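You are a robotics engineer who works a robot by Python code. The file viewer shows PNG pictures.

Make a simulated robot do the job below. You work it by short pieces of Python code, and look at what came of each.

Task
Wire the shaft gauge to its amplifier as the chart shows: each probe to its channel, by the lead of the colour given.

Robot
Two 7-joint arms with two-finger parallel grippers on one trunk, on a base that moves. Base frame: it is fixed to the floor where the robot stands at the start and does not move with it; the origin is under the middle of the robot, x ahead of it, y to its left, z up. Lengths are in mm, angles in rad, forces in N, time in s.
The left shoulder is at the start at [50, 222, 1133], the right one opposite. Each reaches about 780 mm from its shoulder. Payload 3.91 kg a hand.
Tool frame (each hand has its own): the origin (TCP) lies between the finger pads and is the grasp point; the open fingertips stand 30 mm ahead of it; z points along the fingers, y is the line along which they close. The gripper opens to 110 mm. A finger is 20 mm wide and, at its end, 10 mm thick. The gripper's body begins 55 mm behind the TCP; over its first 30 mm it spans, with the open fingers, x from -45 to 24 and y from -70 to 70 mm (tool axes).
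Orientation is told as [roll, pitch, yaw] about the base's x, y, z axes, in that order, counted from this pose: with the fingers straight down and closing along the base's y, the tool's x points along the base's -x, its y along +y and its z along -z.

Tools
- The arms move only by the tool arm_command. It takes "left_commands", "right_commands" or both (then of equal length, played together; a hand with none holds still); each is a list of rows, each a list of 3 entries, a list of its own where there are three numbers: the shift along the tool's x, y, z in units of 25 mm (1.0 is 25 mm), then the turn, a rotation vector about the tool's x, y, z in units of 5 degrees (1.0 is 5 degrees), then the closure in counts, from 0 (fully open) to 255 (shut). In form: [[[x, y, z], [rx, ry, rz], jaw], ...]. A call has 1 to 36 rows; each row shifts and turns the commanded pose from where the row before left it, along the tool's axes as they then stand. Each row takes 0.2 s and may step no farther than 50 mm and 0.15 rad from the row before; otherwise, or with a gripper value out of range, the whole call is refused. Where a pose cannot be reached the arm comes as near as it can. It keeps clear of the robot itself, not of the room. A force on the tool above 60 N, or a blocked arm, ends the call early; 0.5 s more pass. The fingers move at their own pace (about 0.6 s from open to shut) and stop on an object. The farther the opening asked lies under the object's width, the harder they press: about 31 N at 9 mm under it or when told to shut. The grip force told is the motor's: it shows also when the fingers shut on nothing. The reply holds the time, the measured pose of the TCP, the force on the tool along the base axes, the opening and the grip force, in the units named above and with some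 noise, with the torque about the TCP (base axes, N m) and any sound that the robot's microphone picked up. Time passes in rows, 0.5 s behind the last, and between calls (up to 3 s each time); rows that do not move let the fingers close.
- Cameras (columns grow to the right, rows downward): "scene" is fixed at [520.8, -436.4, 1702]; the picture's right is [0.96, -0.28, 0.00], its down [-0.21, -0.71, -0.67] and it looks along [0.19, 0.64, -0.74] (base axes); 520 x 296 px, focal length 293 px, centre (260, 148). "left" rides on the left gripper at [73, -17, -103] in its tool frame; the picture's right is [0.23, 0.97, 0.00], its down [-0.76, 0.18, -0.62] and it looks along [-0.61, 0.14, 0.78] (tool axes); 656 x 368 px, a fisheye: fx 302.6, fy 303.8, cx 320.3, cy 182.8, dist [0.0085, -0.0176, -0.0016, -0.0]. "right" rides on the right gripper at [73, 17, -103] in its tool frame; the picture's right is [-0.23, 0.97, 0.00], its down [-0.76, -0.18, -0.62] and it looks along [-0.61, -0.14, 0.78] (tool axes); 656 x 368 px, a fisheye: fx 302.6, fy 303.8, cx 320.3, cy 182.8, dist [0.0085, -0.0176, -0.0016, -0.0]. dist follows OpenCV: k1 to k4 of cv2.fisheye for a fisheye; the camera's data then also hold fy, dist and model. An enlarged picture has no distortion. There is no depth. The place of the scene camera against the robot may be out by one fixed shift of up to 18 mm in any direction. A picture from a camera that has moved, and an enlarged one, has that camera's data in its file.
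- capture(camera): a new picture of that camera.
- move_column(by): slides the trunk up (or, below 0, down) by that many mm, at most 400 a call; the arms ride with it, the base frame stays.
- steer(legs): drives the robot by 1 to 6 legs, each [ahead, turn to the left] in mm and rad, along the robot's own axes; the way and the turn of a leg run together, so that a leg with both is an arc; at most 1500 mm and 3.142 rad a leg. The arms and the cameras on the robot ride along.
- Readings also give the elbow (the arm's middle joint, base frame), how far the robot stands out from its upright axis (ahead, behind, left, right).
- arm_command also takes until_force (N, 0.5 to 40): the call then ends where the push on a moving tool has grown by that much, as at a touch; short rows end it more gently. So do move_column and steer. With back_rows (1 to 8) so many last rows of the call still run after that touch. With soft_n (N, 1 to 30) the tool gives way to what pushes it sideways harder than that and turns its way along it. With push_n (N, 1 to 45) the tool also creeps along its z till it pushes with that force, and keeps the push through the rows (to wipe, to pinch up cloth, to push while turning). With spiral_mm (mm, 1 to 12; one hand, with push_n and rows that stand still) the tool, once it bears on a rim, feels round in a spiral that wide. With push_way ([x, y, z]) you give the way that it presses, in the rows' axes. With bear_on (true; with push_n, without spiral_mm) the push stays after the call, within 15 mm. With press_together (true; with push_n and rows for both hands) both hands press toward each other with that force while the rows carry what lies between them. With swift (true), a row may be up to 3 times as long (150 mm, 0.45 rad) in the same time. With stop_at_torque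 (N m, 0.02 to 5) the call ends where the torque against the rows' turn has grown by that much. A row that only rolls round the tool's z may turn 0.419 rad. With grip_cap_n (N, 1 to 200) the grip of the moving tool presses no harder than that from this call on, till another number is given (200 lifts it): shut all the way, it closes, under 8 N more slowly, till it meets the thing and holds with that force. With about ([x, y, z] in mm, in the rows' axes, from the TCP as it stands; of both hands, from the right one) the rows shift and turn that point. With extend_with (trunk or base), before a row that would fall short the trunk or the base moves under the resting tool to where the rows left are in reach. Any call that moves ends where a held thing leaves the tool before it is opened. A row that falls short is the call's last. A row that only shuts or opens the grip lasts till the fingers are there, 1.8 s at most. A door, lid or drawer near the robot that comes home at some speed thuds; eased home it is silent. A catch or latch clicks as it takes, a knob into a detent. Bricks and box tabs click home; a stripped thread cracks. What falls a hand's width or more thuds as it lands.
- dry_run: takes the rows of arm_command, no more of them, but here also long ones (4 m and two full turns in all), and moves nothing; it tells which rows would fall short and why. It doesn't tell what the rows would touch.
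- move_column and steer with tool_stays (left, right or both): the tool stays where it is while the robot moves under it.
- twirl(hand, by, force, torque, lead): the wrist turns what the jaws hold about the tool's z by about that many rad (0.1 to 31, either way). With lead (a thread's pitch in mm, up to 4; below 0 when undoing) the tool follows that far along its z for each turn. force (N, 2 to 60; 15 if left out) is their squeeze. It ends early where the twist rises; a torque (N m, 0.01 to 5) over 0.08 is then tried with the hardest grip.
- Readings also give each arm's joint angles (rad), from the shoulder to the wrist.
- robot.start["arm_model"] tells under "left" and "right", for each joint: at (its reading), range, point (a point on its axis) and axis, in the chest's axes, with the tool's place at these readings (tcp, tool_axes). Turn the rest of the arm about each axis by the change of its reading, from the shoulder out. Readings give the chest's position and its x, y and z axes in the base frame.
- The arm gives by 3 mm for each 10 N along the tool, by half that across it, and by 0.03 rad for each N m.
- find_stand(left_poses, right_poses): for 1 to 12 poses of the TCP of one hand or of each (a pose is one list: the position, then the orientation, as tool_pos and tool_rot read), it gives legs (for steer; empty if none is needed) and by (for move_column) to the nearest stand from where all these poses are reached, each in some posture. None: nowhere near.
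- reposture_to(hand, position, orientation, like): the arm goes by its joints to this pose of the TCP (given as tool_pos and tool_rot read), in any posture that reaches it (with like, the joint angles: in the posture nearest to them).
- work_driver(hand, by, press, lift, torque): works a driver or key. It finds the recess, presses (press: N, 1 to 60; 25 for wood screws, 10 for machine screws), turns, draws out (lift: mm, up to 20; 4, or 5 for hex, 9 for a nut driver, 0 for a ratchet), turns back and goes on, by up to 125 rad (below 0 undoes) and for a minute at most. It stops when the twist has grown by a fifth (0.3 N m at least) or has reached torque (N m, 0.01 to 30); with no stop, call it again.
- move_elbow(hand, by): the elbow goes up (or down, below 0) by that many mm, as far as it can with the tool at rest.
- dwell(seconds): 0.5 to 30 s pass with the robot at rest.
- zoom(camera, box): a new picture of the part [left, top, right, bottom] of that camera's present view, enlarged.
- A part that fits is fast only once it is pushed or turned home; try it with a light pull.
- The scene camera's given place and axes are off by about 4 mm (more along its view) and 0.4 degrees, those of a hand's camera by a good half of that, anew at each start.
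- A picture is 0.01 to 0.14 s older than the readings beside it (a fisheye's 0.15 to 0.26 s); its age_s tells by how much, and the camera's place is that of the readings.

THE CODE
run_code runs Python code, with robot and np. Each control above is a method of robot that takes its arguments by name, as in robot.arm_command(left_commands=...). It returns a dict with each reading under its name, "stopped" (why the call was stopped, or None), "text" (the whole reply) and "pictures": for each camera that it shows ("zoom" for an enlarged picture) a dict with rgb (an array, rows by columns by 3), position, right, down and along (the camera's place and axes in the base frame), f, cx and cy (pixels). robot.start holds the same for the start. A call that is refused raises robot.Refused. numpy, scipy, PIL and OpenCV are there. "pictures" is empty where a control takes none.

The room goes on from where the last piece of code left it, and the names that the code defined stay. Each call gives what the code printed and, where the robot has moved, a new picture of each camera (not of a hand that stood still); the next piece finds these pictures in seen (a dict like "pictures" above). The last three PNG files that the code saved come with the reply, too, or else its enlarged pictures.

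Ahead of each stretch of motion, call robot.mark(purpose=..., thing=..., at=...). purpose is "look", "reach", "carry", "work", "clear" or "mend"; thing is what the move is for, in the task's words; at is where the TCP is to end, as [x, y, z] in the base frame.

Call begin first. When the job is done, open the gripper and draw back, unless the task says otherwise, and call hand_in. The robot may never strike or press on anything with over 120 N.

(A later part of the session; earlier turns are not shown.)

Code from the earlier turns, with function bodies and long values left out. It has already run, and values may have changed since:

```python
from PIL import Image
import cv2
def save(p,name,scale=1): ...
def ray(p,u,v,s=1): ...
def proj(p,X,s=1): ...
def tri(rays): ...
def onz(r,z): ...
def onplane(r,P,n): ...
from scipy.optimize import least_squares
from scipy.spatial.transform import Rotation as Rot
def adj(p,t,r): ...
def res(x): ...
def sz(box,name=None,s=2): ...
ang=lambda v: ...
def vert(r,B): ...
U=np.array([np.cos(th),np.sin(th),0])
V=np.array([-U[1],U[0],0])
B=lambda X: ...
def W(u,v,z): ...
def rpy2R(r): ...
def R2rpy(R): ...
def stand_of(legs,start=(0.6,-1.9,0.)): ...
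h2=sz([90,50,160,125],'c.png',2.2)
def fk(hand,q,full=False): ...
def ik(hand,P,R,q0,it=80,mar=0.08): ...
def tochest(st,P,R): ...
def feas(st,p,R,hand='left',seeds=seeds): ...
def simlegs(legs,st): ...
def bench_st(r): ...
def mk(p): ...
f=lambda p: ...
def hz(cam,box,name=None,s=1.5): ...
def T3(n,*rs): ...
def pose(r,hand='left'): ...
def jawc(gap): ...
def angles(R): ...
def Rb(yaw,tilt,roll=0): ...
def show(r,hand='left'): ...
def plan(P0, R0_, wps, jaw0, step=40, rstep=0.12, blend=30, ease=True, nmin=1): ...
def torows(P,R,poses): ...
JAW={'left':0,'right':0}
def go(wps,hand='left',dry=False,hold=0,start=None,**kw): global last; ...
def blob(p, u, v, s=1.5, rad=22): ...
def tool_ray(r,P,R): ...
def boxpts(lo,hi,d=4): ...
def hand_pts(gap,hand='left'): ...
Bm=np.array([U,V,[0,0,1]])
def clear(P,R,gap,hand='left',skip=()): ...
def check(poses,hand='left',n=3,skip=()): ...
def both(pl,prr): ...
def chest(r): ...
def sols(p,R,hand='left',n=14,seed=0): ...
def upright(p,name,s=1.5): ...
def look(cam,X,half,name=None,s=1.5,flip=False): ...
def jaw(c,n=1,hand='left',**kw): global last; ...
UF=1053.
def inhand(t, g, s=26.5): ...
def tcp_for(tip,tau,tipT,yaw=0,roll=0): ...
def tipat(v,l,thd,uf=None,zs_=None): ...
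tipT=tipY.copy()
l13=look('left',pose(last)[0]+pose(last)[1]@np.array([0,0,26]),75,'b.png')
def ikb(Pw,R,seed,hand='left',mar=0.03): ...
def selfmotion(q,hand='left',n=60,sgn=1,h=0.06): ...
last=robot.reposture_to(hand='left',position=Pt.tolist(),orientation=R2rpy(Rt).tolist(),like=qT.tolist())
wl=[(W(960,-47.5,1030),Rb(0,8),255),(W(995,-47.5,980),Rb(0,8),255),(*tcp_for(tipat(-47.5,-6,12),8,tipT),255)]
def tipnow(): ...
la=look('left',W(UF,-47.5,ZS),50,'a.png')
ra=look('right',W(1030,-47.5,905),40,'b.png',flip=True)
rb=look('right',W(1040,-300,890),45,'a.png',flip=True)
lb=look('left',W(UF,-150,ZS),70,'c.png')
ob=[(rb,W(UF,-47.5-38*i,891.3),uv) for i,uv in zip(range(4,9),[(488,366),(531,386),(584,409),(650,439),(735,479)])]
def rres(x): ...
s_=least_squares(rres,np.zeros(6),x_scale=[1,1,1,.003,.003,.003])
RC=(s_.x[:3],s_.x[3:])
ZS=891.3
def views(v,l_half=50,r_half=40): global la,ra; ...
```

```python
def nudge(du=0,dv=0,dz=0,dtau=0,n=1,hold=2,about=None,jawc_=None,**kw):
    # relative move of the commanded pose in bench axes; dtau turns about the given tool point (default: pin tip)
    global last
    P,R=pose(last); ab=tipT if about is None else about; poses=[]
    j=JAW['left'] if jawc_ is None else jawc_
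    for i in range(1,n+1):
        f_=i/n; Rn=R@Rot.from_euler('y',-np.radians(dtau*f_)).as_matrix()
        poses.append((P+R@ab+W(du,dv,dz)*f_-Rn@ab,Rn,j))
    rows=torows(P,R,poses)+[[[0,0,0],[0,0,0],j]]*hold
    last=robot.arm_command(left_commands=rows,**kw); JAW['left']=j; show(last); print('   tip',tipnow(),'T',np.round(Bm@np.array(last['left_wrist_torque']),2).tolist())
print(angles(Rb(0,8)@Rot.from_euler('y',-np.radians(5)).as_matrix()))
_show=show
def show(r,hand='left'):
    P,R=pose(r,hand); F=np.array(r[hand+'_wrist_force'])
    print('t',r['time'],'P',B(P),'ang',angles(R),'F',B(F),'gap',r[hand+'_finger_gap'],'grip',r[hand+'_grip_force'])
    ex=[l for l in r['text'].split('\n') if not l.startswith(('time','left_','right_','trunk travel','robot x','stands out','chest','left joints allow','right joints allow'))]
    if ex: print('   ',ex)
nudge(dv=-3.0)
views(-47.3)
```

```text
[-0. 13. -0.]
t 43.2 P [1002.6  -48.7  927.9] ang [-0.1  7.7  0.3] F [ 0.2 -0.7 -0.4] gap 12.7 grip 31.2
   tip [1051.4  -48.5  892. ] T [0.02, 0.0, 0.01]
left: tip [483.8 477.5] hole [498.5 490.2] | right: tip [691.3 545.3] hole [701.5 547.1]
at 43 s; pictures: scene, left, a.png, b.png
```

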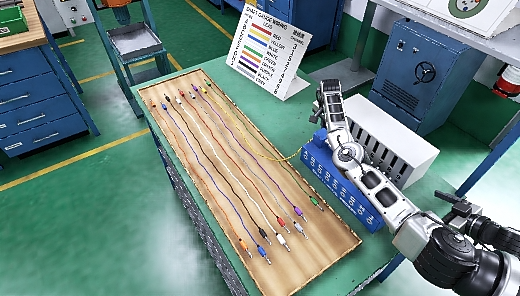

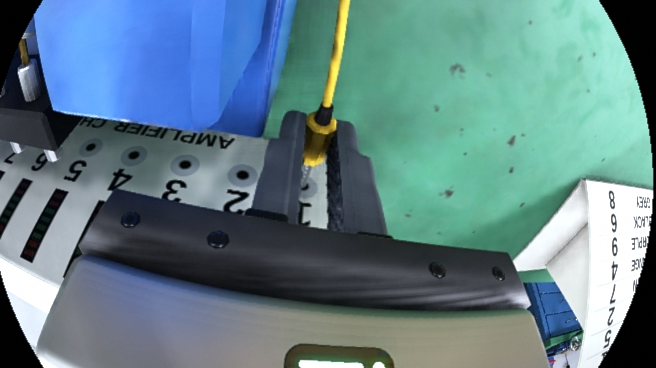

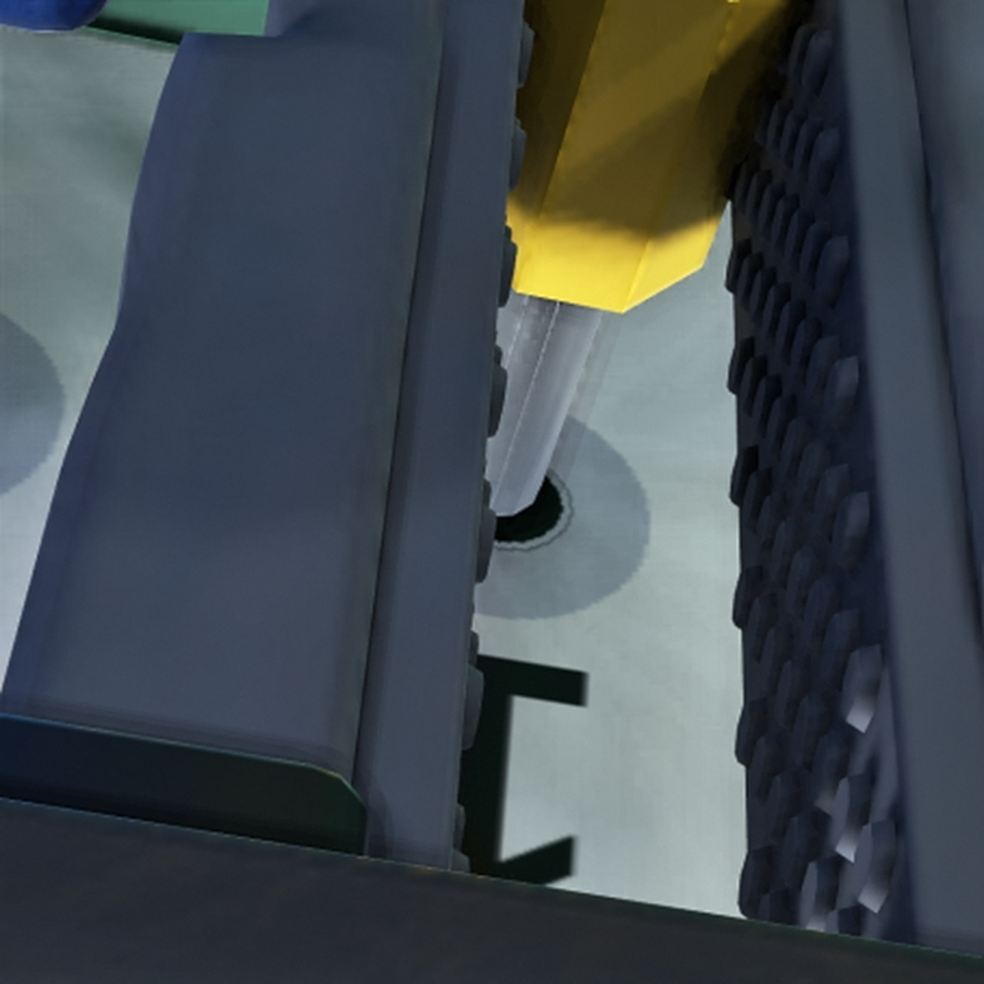

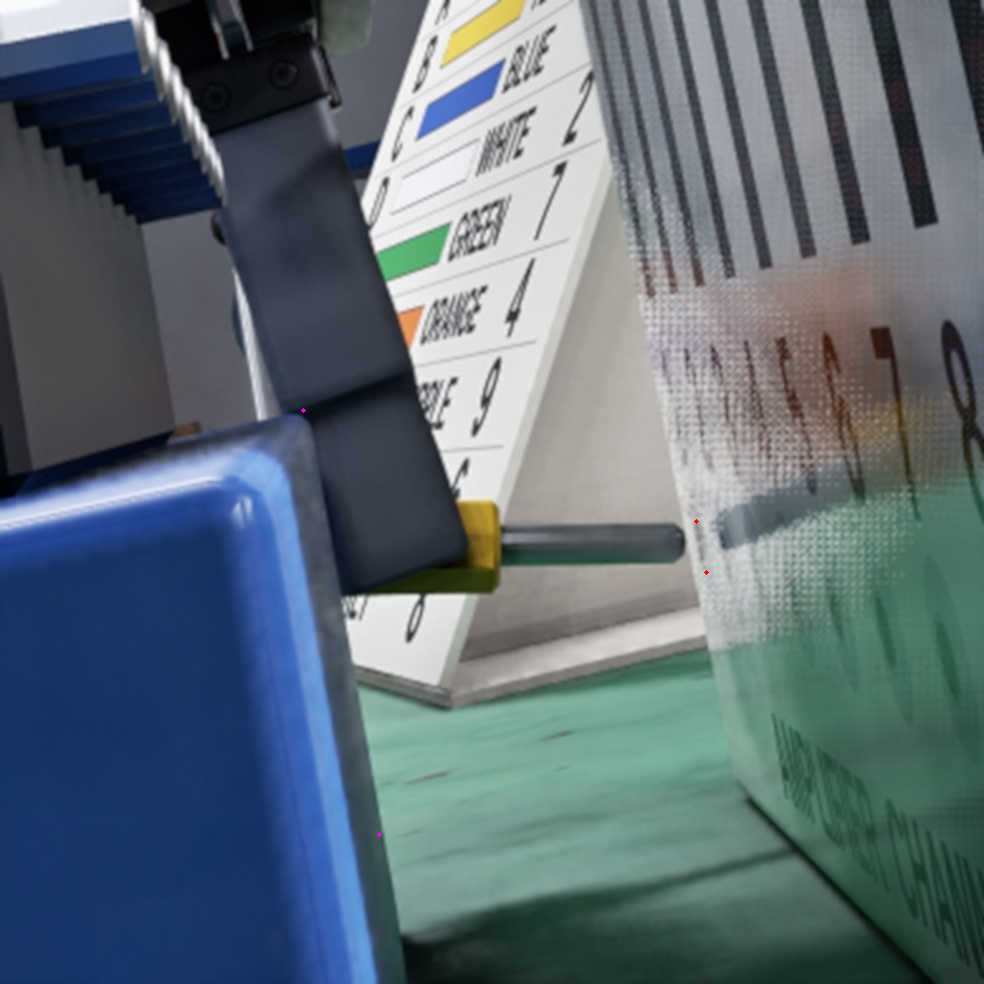

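```python
nudge(du=2,dv=0.6,dz=-0.9,n=2,hold=0,until_force=6)
if not last['stopped']: nudge(du=9,dz=-1.7,n=9,hold=2,until_force=6)
views(-47.3)
```

```text
t 44.1 P [1005.8  -45.8  926.2] ang [-0.1  7.7  0.3] F [ 0.4 -0.8 -0.2] gap 12.7 grip 31.1
   tip [1054.6  -45.6  890.3] T [0.01, 0.01, 0.01]
t 46.5 P [1012.3  -45.9  924.8] ang [-0.   7.7  0.4] F [-3.4  0.6  1.5] gap 12.7 grip 30.6
   tip [1061.   -45.6  888.9] T [-0.02, -0.02, 0.04]
left: tip [503.  557.2] hole [498.3 494.1] | right: tip [753.2 550.8] hole [702.4 546.8]
at 47 s; pictures: scene, left, a.png, b.png
```

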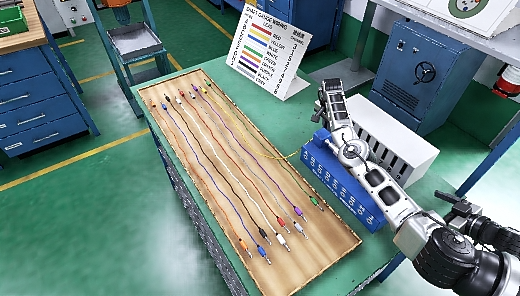

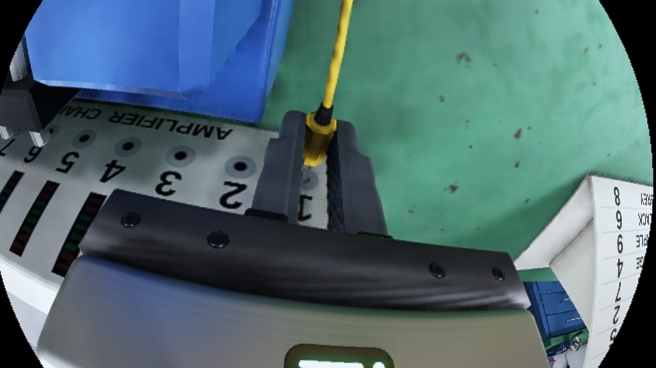

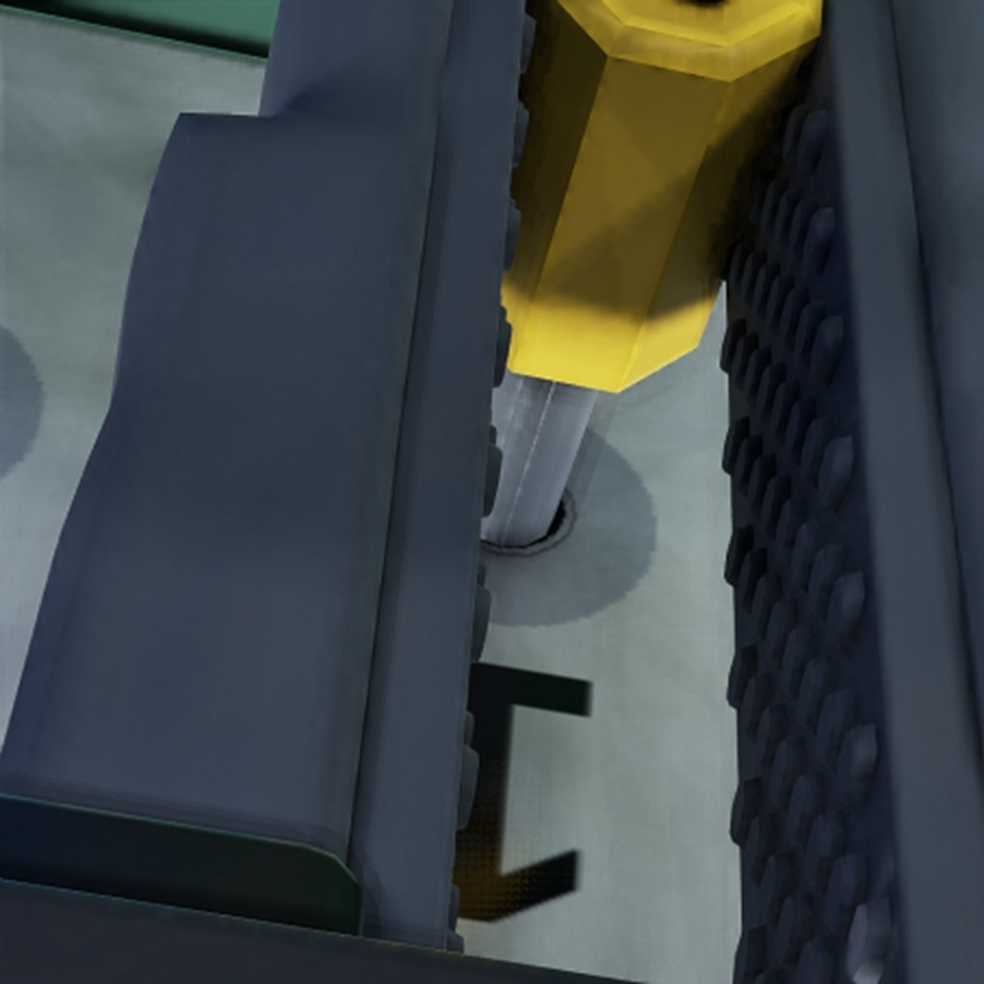

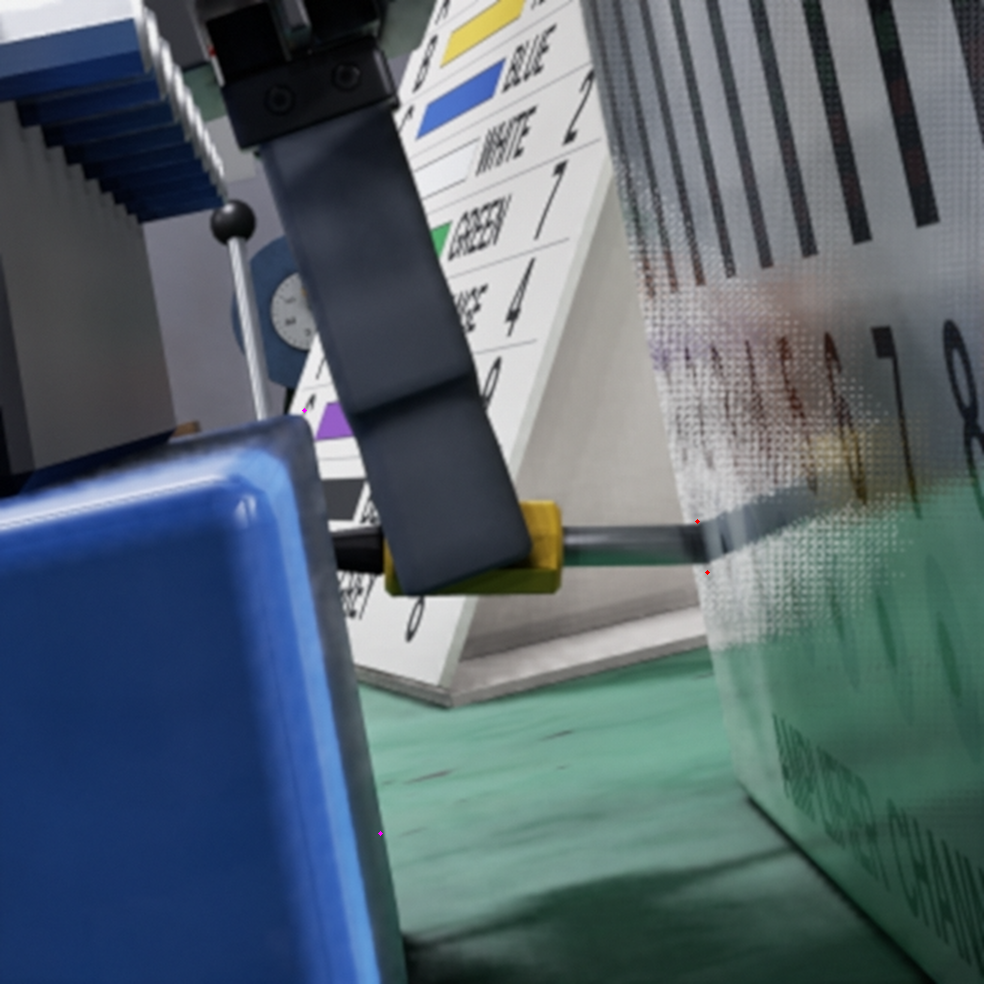

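```python
TH_IN=20.
def ins_rows(seq,t=None,j=None):
    # seq: list of (depth, plug pitch); rows between these ideal poses, relative
    t=TH_IN if t is None else t; j=JAW['left'] if j is None else j
    ps=[(*tcp_for(tipat(0,l,a),t-a,tipT),j) for l,a in seq]
    return torows(ps[0][0],ps[0][1],ps[1:])
def dens(seq,dl=1.2,da=2.):
    out=[seq[0]]
    for a,b in zip(seq,seq[1:]):
        n=int(max(1,np.ceil(max(abs(b[0]-a[0])/dl,abs(b[1]-a[1])/da))))
        out+=[(a[0]+(b[0]-a[0])*i/n,a[1]+(b[1]-a[1])*i/n) for i in range(1,n+1)]
    return out
def ins(seq,hold=2,dl=1.2,da=2.,**kw):
    global last
    rows=ins_rows(dens(seq,dl,da)); rows+=[[[0,0,0],[0,0,0],JAW['left']]]*hold
    last=robot.arm_command(left_commands=rows,**kw); show(last); print('   tip',tipnow(),'T',np.round(Bm@np.array(last['left_wrist_torque']),2).tolist(),len(rows))
ins([(8,12),(11,6),(16,3),(20,2.5)],until_force=12)
views(-47.3)
```

```text
t 49.5 P [1018.1  -46.4  918.1] ang [-0.4 17.2  0.2] F [-7.4 -1.1  2.3] gap 12.7 grip 30.9
   tip [1072.1  -46.5  890.8] T [0.01, 0.02, -0.04] 14
left: tip [456.2 669.7] hole [497.1 499.2] | right: tip [817.6 524. ] hole [701.4 546.8]
at 50 s; pictures: scene, left, a.png, b.png
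```

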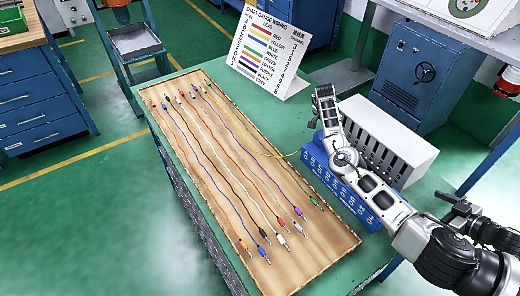

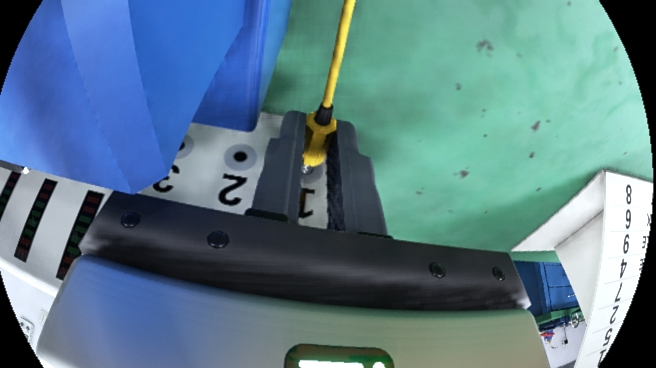

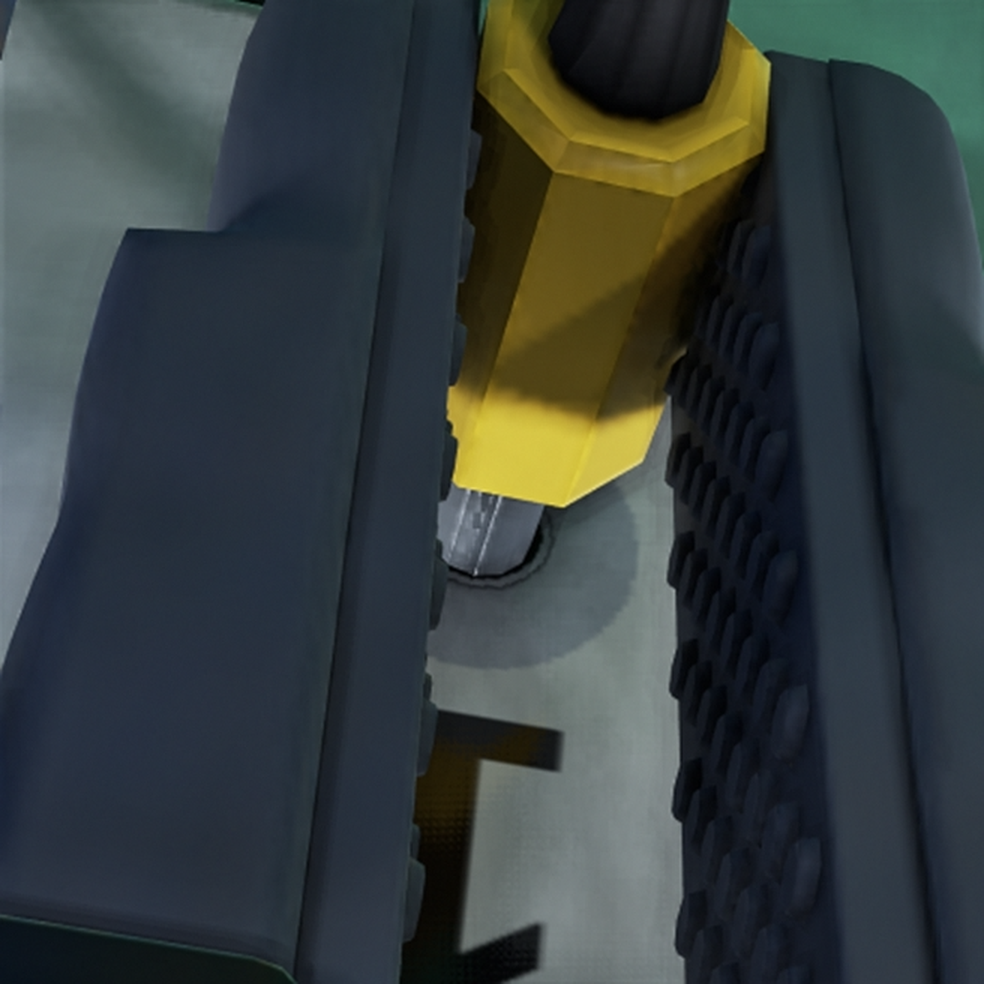

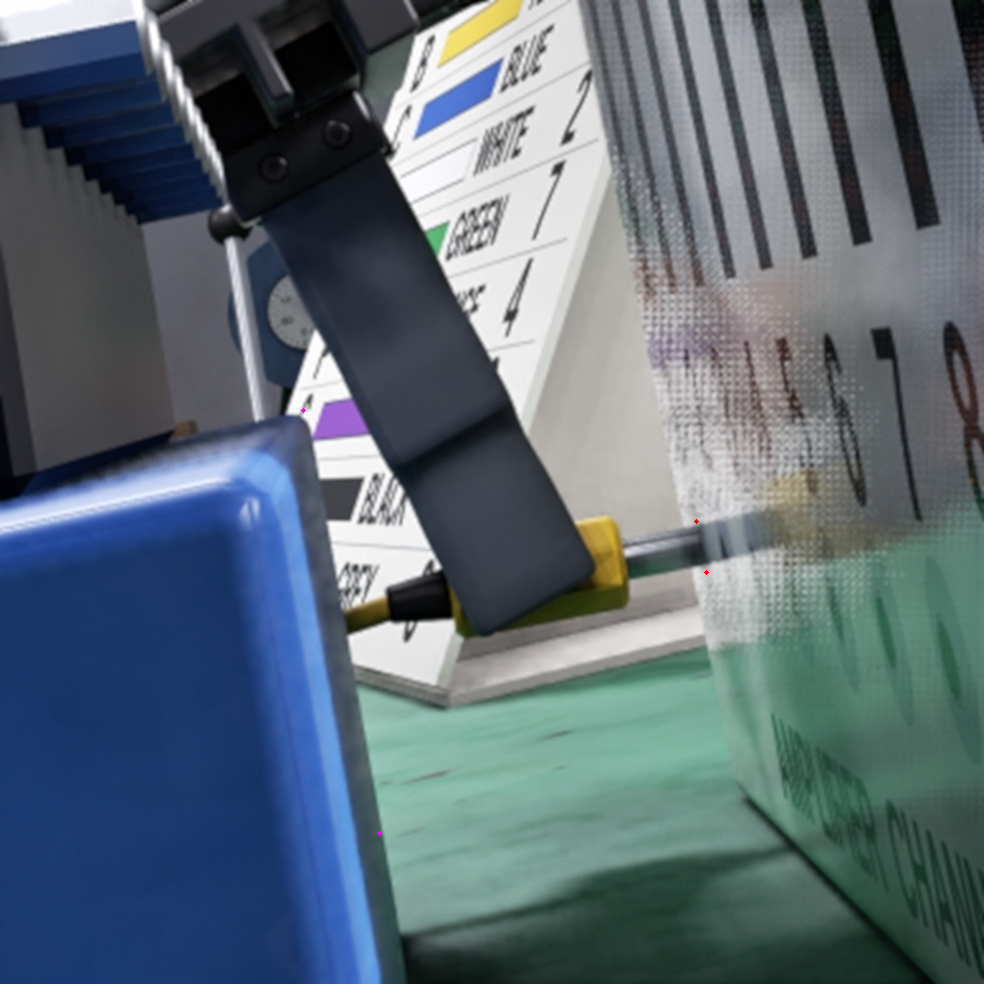

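```python
nudge(du=17,dz=0.3,n=12,hold=0,until_force=14)
views(-47.3)
```

```text
t 52.8 P [1031.   -45.4  917.7] ang [-0.6 18.1  0.5] F [-3.9 -0.7 -0.1] gap 12.7 grip 30.5
    ['heard: snap', "stopped in row 12 (left hand): the force on the tool changed by as much as was asked; the commanded pose now lies on the row's line, as far along as the tool got"]
   tip [1085.4  -45.6  891.2] T [0.13, -0.36, -0.04]
left: tip [430.1 814.7] hole [495.7 503.5] | right: tip [896.9 502.8] hole [702.2 546.4]
at 53 s; pictures: scene, left, a.png, b.png
```

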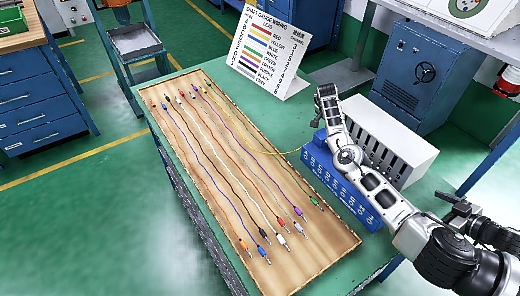

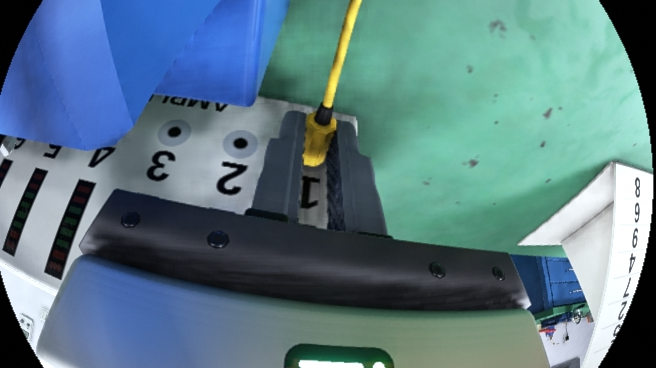

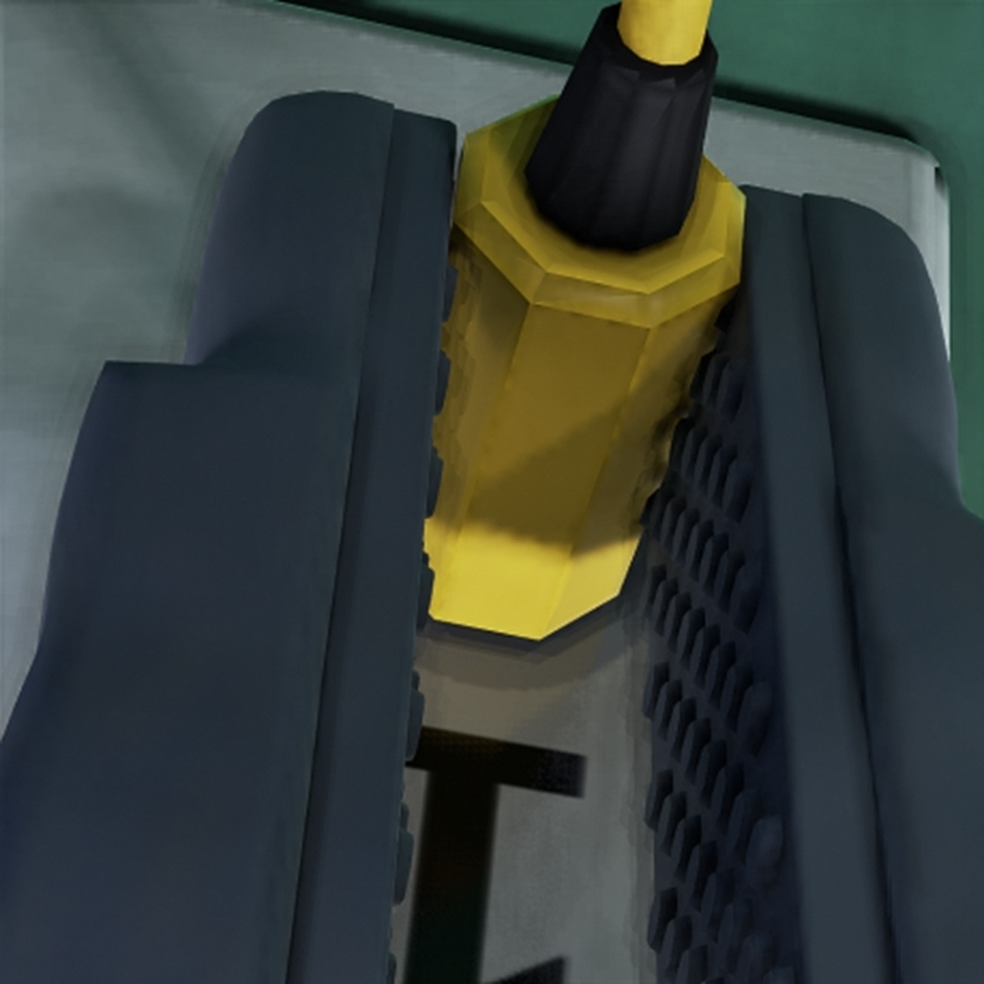

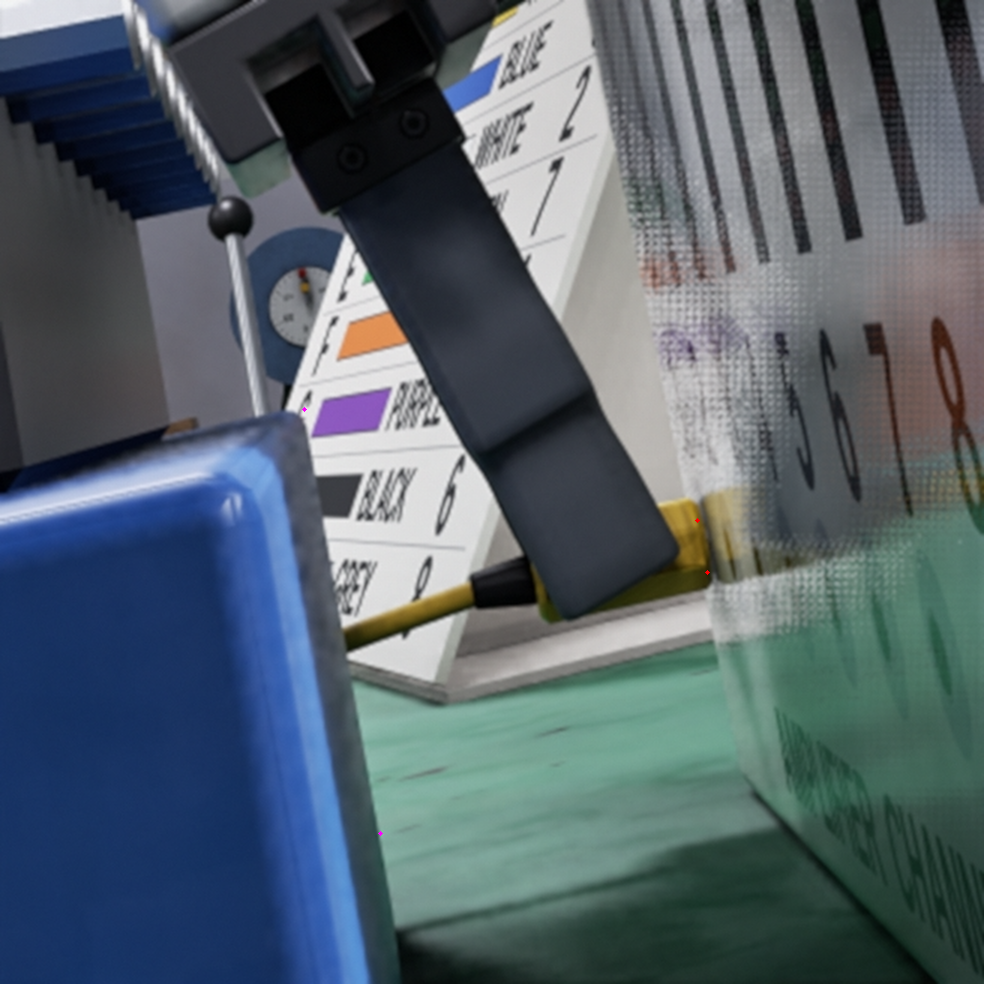

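```python
nudge(du=-2.2,n=2,hold=2)
views(-47.3)
```

```text
t 53.7 P [1030.9  -45.7  917.6] ang [-0.1 18.3  0.2] F [ 1.8  5.1 -1. ] gap 12.7 grip 31.2
   tip [1085.4  -45.6  891.3] T [0.02, -0.32, 0.09]
left: tip [423.3 810.9] hole [494.9 502.3] | right: tip [897.3 502.2] hole [702.6 546.3]
at 54 s; pictures: scene, a.png, b.png
```

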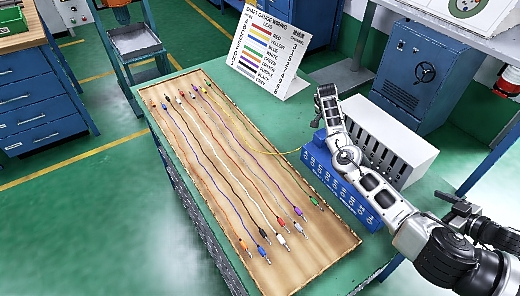

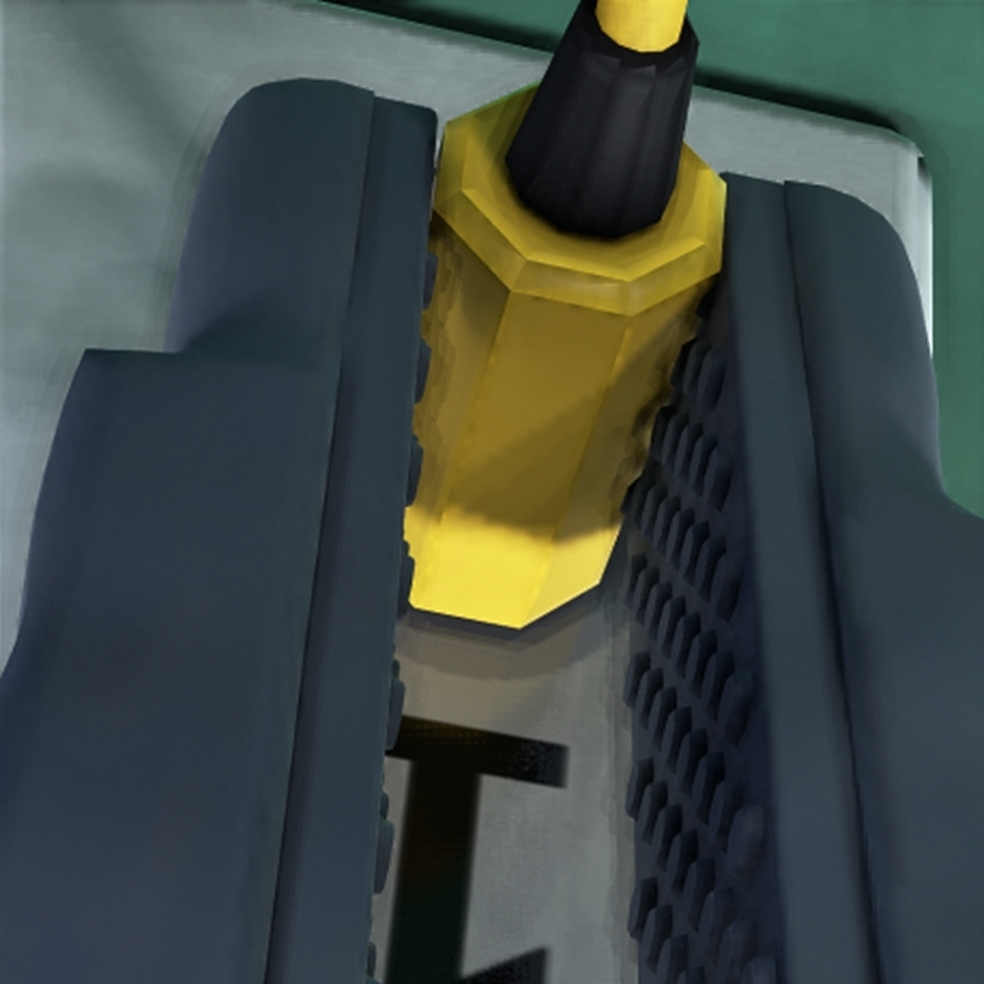

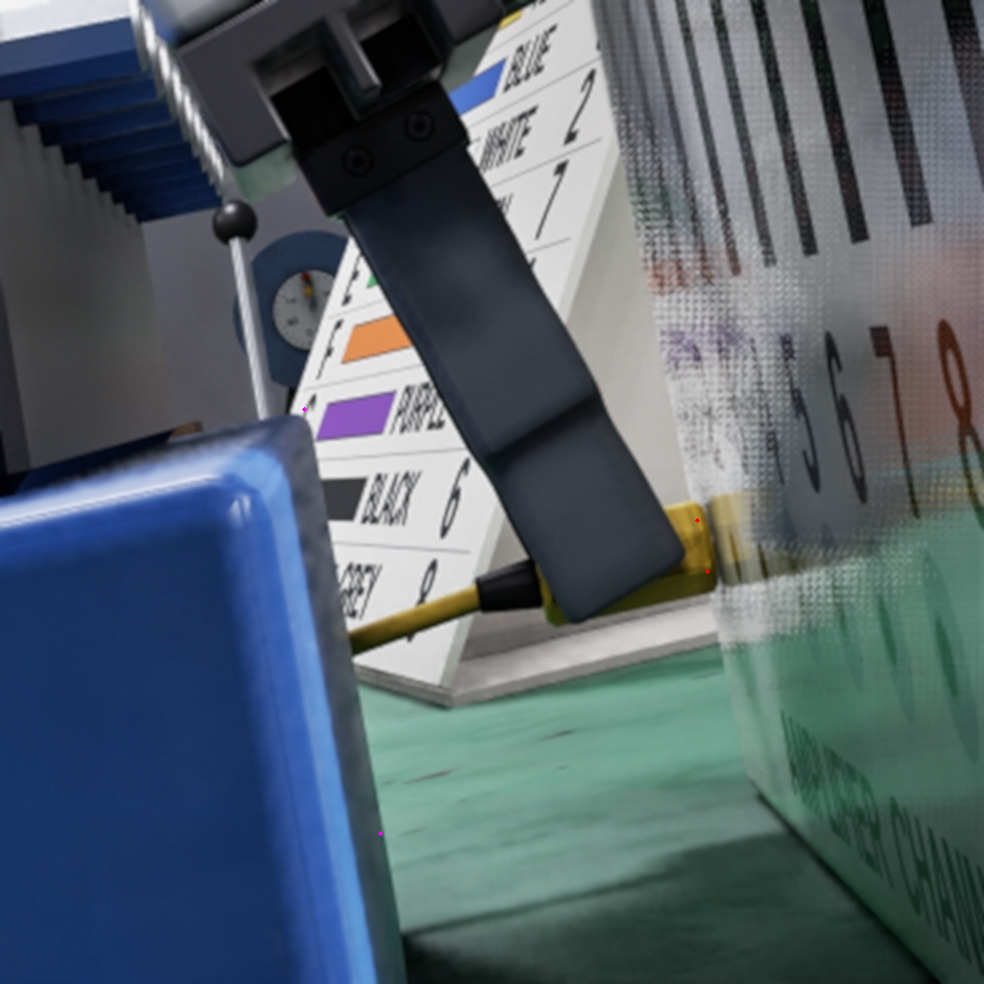

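```python
rc=adj(look('right',W(1010,-100,965),45,'a.png',flip=True),*RC)
P,R=pose(last)
for nm,pt in dict(nearc=[24,-58,-55],farc=[-24,-58,-55],side=[-47,-22,-76]).items(): print(nm,proj(rc,P+R@np.array(pt),1.5))
for nm,pt in dict(probe1=(992,-152,957.5),probe9=(992,-353,957.5),bar=(979,-137,968),amptop=(1053,-100,991)).items(): print(nm,proj(rc,W(*pt),1.5))
jo=jawc(24)
def exit_wps(j):
    P,R=pose(last); b=B(P); a=angles(R)
    return [(W(b[0]-1,b[1],b[2]+25),Rb(0,a[1]-3),j),(W(b[0]-10,b[1],1040),Rb(0,10),j)]
def pick_pose(u,vtip,t=20,g=45,dz=0):
    # plug pointing to -v
    zt=858.5+30*np.cos(np.radians(t))+10*np.sin(np.radians(t))+0.2
    return W(u,vtip+g+(zt-865.5)*np.tan(np.radians(t)),zt+dz),Rb(-90,t)
wl=exit_wps(jo)+[(W(850,-130,1040),Rb(-35,12),jawc(28)),(W(660,-250,960),Rb(-85,20),jawc(28)),(*pick_pose(615.3,-336,dz=25),jawc(28)),(*pick_pose(615.3,-336),jawc(28))]
JAW['left']=jo
pl=plan(*pose(last),wl,jo); check(pl[:-2]); go(wl,dry=True); JAW['left']=255
```

```text
nearc [417.2 519. ]
farc [682.2 368.2]
side [727.5 219.4]
probe1 [419.7 528. ]
probe9 [338.8 377.6]
bar [322.9 481.1]
amptop [763.9 267.4]
clear [(5.2, 0, ('finger', 'amp')), (16.0, 0, ('body', 'amp')), (23.9, 0, ('cam', 'blkL'))]
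20 every row is in reach
at 54 s; pictures: scene, a.png
```

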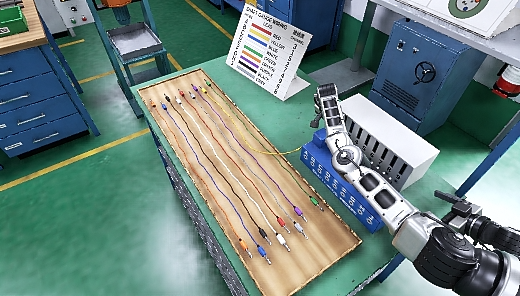

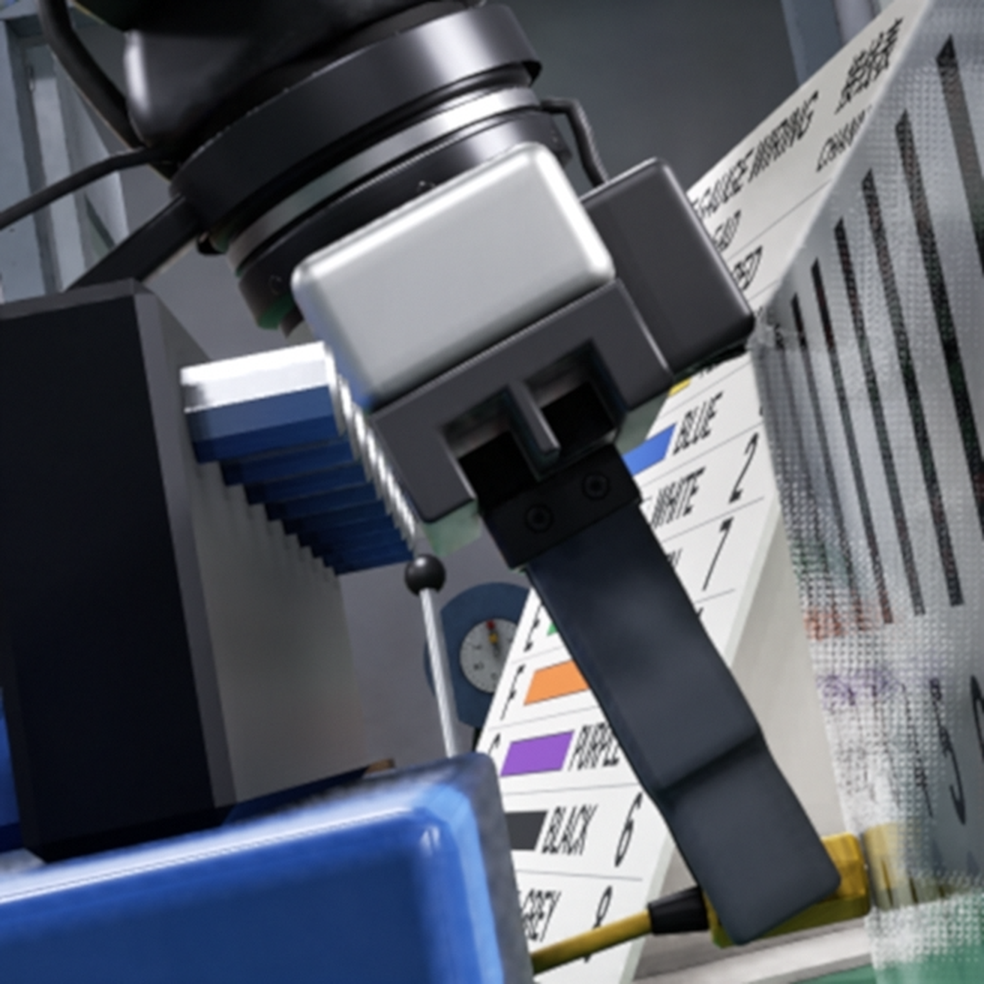

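```python
P,R=pose(last); P0,Rl0=pose(robot.start)
rd=adj(look('right',W(1045,-70,985),22,'a.png',flip=True),*RC)
for n,(a,b) in dict(sb_bot=((753,326),(733,379)),sb_top=((657,160),(706,262)),nearc=((422,523),(546,489)),farc=((672,375),(678,465))).items():
    X,e=tri([tool_ray(ray(rc,*a,1.5),P,R),tool_ray(ray(h2,*b,2.2),P0,Rl0)]); print(n,X,np.round(e,1))
for y in (-12,-20,-28): print(y,[onplane(tool_ray(ray(rc,*a,1.5),P,R),[0,y,0],np.array([0,1.,0])) for a in [(753,326),(668,374),(657,160)]])
print('finger',[onplane(tool_ray(ray(rc,*a,1.5),P,R),[0,-14,0],np.array([0,1.,0])) for a in [(735,948),(843,888),(525,570),(640,503)]])
print('body',[onplane(tool_ray(ray(rc,*a,1.5),P,R),[0,-58,0],np.array([0,1.,0])) for a in [(422,523),(672,375)]])
print('plug',[onplane(tool_ray(ray(rc,*a,1.5),P,R),[0,0,0],np.array([0,1.,0])) for a in [(652,915),(866,873)]],tipT)
print('amp top',proj(rd,W(1053,-47,991),1.5),proj(rd,W(1053,-70,991),1.5),proj(rd,W(1053,-21,991),1.5))
```

```text
sb_bot [-41.8 -15.1 -58.4] [0.8 0.8]
sb_top [-43.8   6.8 -95.2] [1.2 1.2]
nearc [ 24.9 -56.7 -54.6] [1.3 1.3]
farc [-21.  -57.2 -55.3] [1.2 1.2]
-12 [array([-42.9, -12. , -58.4]), array([-25.7, -12. , -58.4]), array([-42.7, -12. , -92.4])]
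-20 [array([-41.9, -20. , -57.8]), array([-25. , -20. , -57.9]), array([-41.7, -20. , -91.3])]
-28 [array([-40.9, -28. , -57.3]), array([-24.3, -28. , -57.3]), array([-40.7, -28. , -90.3])]
finger [array([ 11.8, -14. ,  30.6]), array([ -8.7, -14. ,  31.4]), array([ 12.2, -14. , -41.3]), array([-10.4, -14. , -41.4])]
body [array([ 23.6, -58. , -54.1]), array([-22.1, -58. , -54.8])]
plug [array([21.1,  0. , 20. ]), array([-14.3,   0. ,  32.6])] [-43.5   0.   42.1]
amp top [559.2 465.5] [569.6 445.5] [548.4 486.2]
at 54 s; pictures: a.png
```

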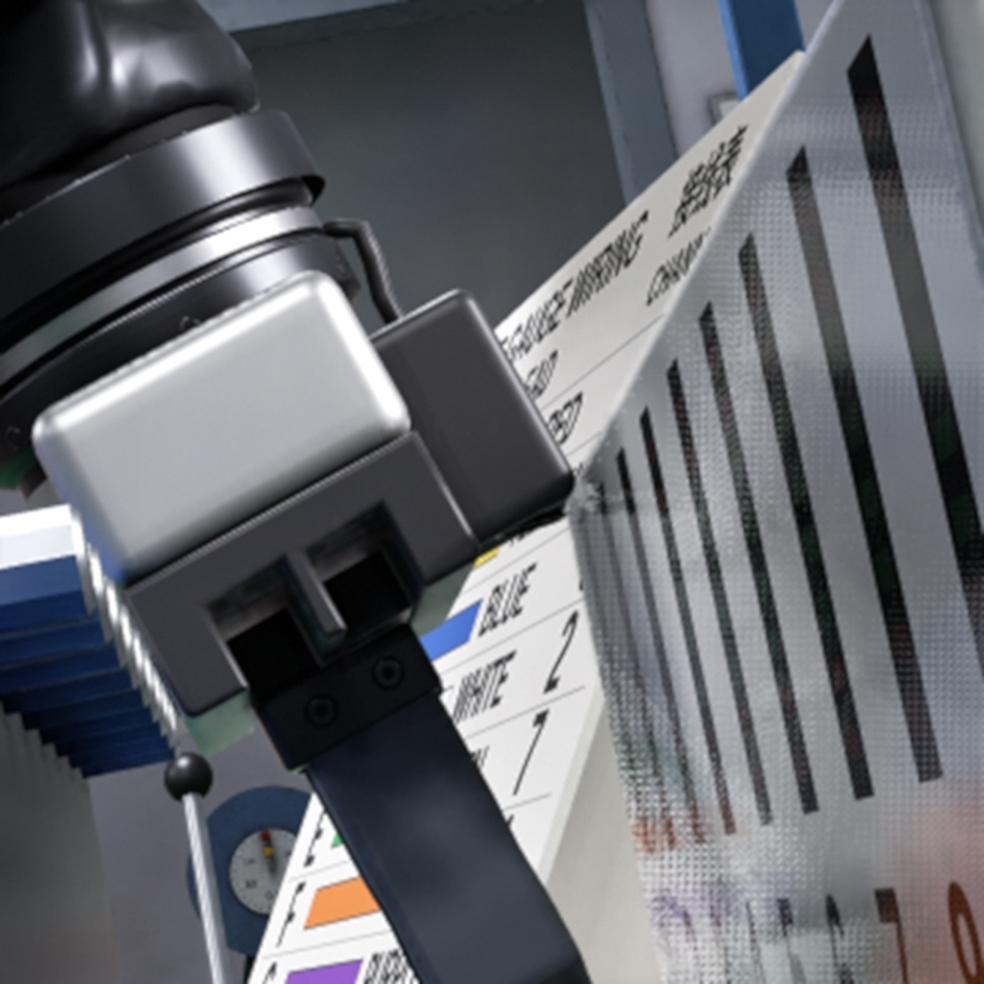

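```python
def hand_pts(gap,hand='left'):
    h=gap/2; sy=-1 if hand=='left' else 1
    ca=np.array([-0.61,0.14*-sy,0.78]); cr=np.array([0.23*-sy,0.97,0]); cd=np.cross(ca,cr)
    cam=boxpts([-13,-13,-26],[13,13,1],5)@np.array([cr,cd,ca])+[73,sy*17,-103]
    return {'finger':np.vstack([boxpts([-10,h,5],[10,h+10,30],2.5),boxpts([-10,-h-10,5],[10,-h,30],2.5),boxpts([-10,h,-41],[10,h+15,5]),boxpts([-10,-h-15,-41],[10,-h,5]),boxpts([-11.5,-h-15,-55],[11.5,h+15,-41])]),
     'body':boxpts([-23,-58,-100],[23.5,58,-55],3),'side':boxpts([-43.5,-18,-92],[-23,18,-58],2),'cam':cam}
TP=23.5; GP=48.
robot.mark(purpose='clear',thing='yellow lead',at=list(W(1020,-46,1040)))
jaw(jo,1)
wl=exit_wps(jo)+[(W(850,-130,1040),Rb(-35,12),jawc(28)),(W(660,-240,965),Rb(-85,22),jawc(28)),(*pick_pose(615.3,-336,TP,GP,dz=22),jawc(28))]
d=go(wl+[(*pick_pose(615.3,-336,TP,GP),jawc(28))],dry=True)['text']
if 'every row' in d:
    robot.mark(purpose='reach',thing='white lead',at=list(pick_pose(615.3,-336,TP,GP)[0]))
    go(wl,hold=2); print(last['left_joint angles'])
    la=look('left',W(615,-300,865),75,'a.png')
    print(proj(la,W(615.3,-336,865.5),1.5),proj(la,W(615.3,-270,865.5),1.5))
    ra=adj(look('right',W(1028,-47,908),40,'b.png',flip=True),*RC)
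```

```text
t 54.7 P [1031.   -45.7  917.6] ang [-0.1 18.3  0.2] F [-0.2 -0.2 -0.3] gap 23.9 grip 0.1
20 every row is in reach
t 59.5 P [ 612.8 -278.2  918.7] ang [-89.5  23.2  -1. ] F [-0.8  0.5  0. ] gap 28.0 grip 0.1
[1.241, 2.365, -1.703, 1.689, 1.934, -1.564, -2.721]
[417.7 749.9] [573.5 294.7]
at 59 s; pictures: scene, left, a.png, b.png
```

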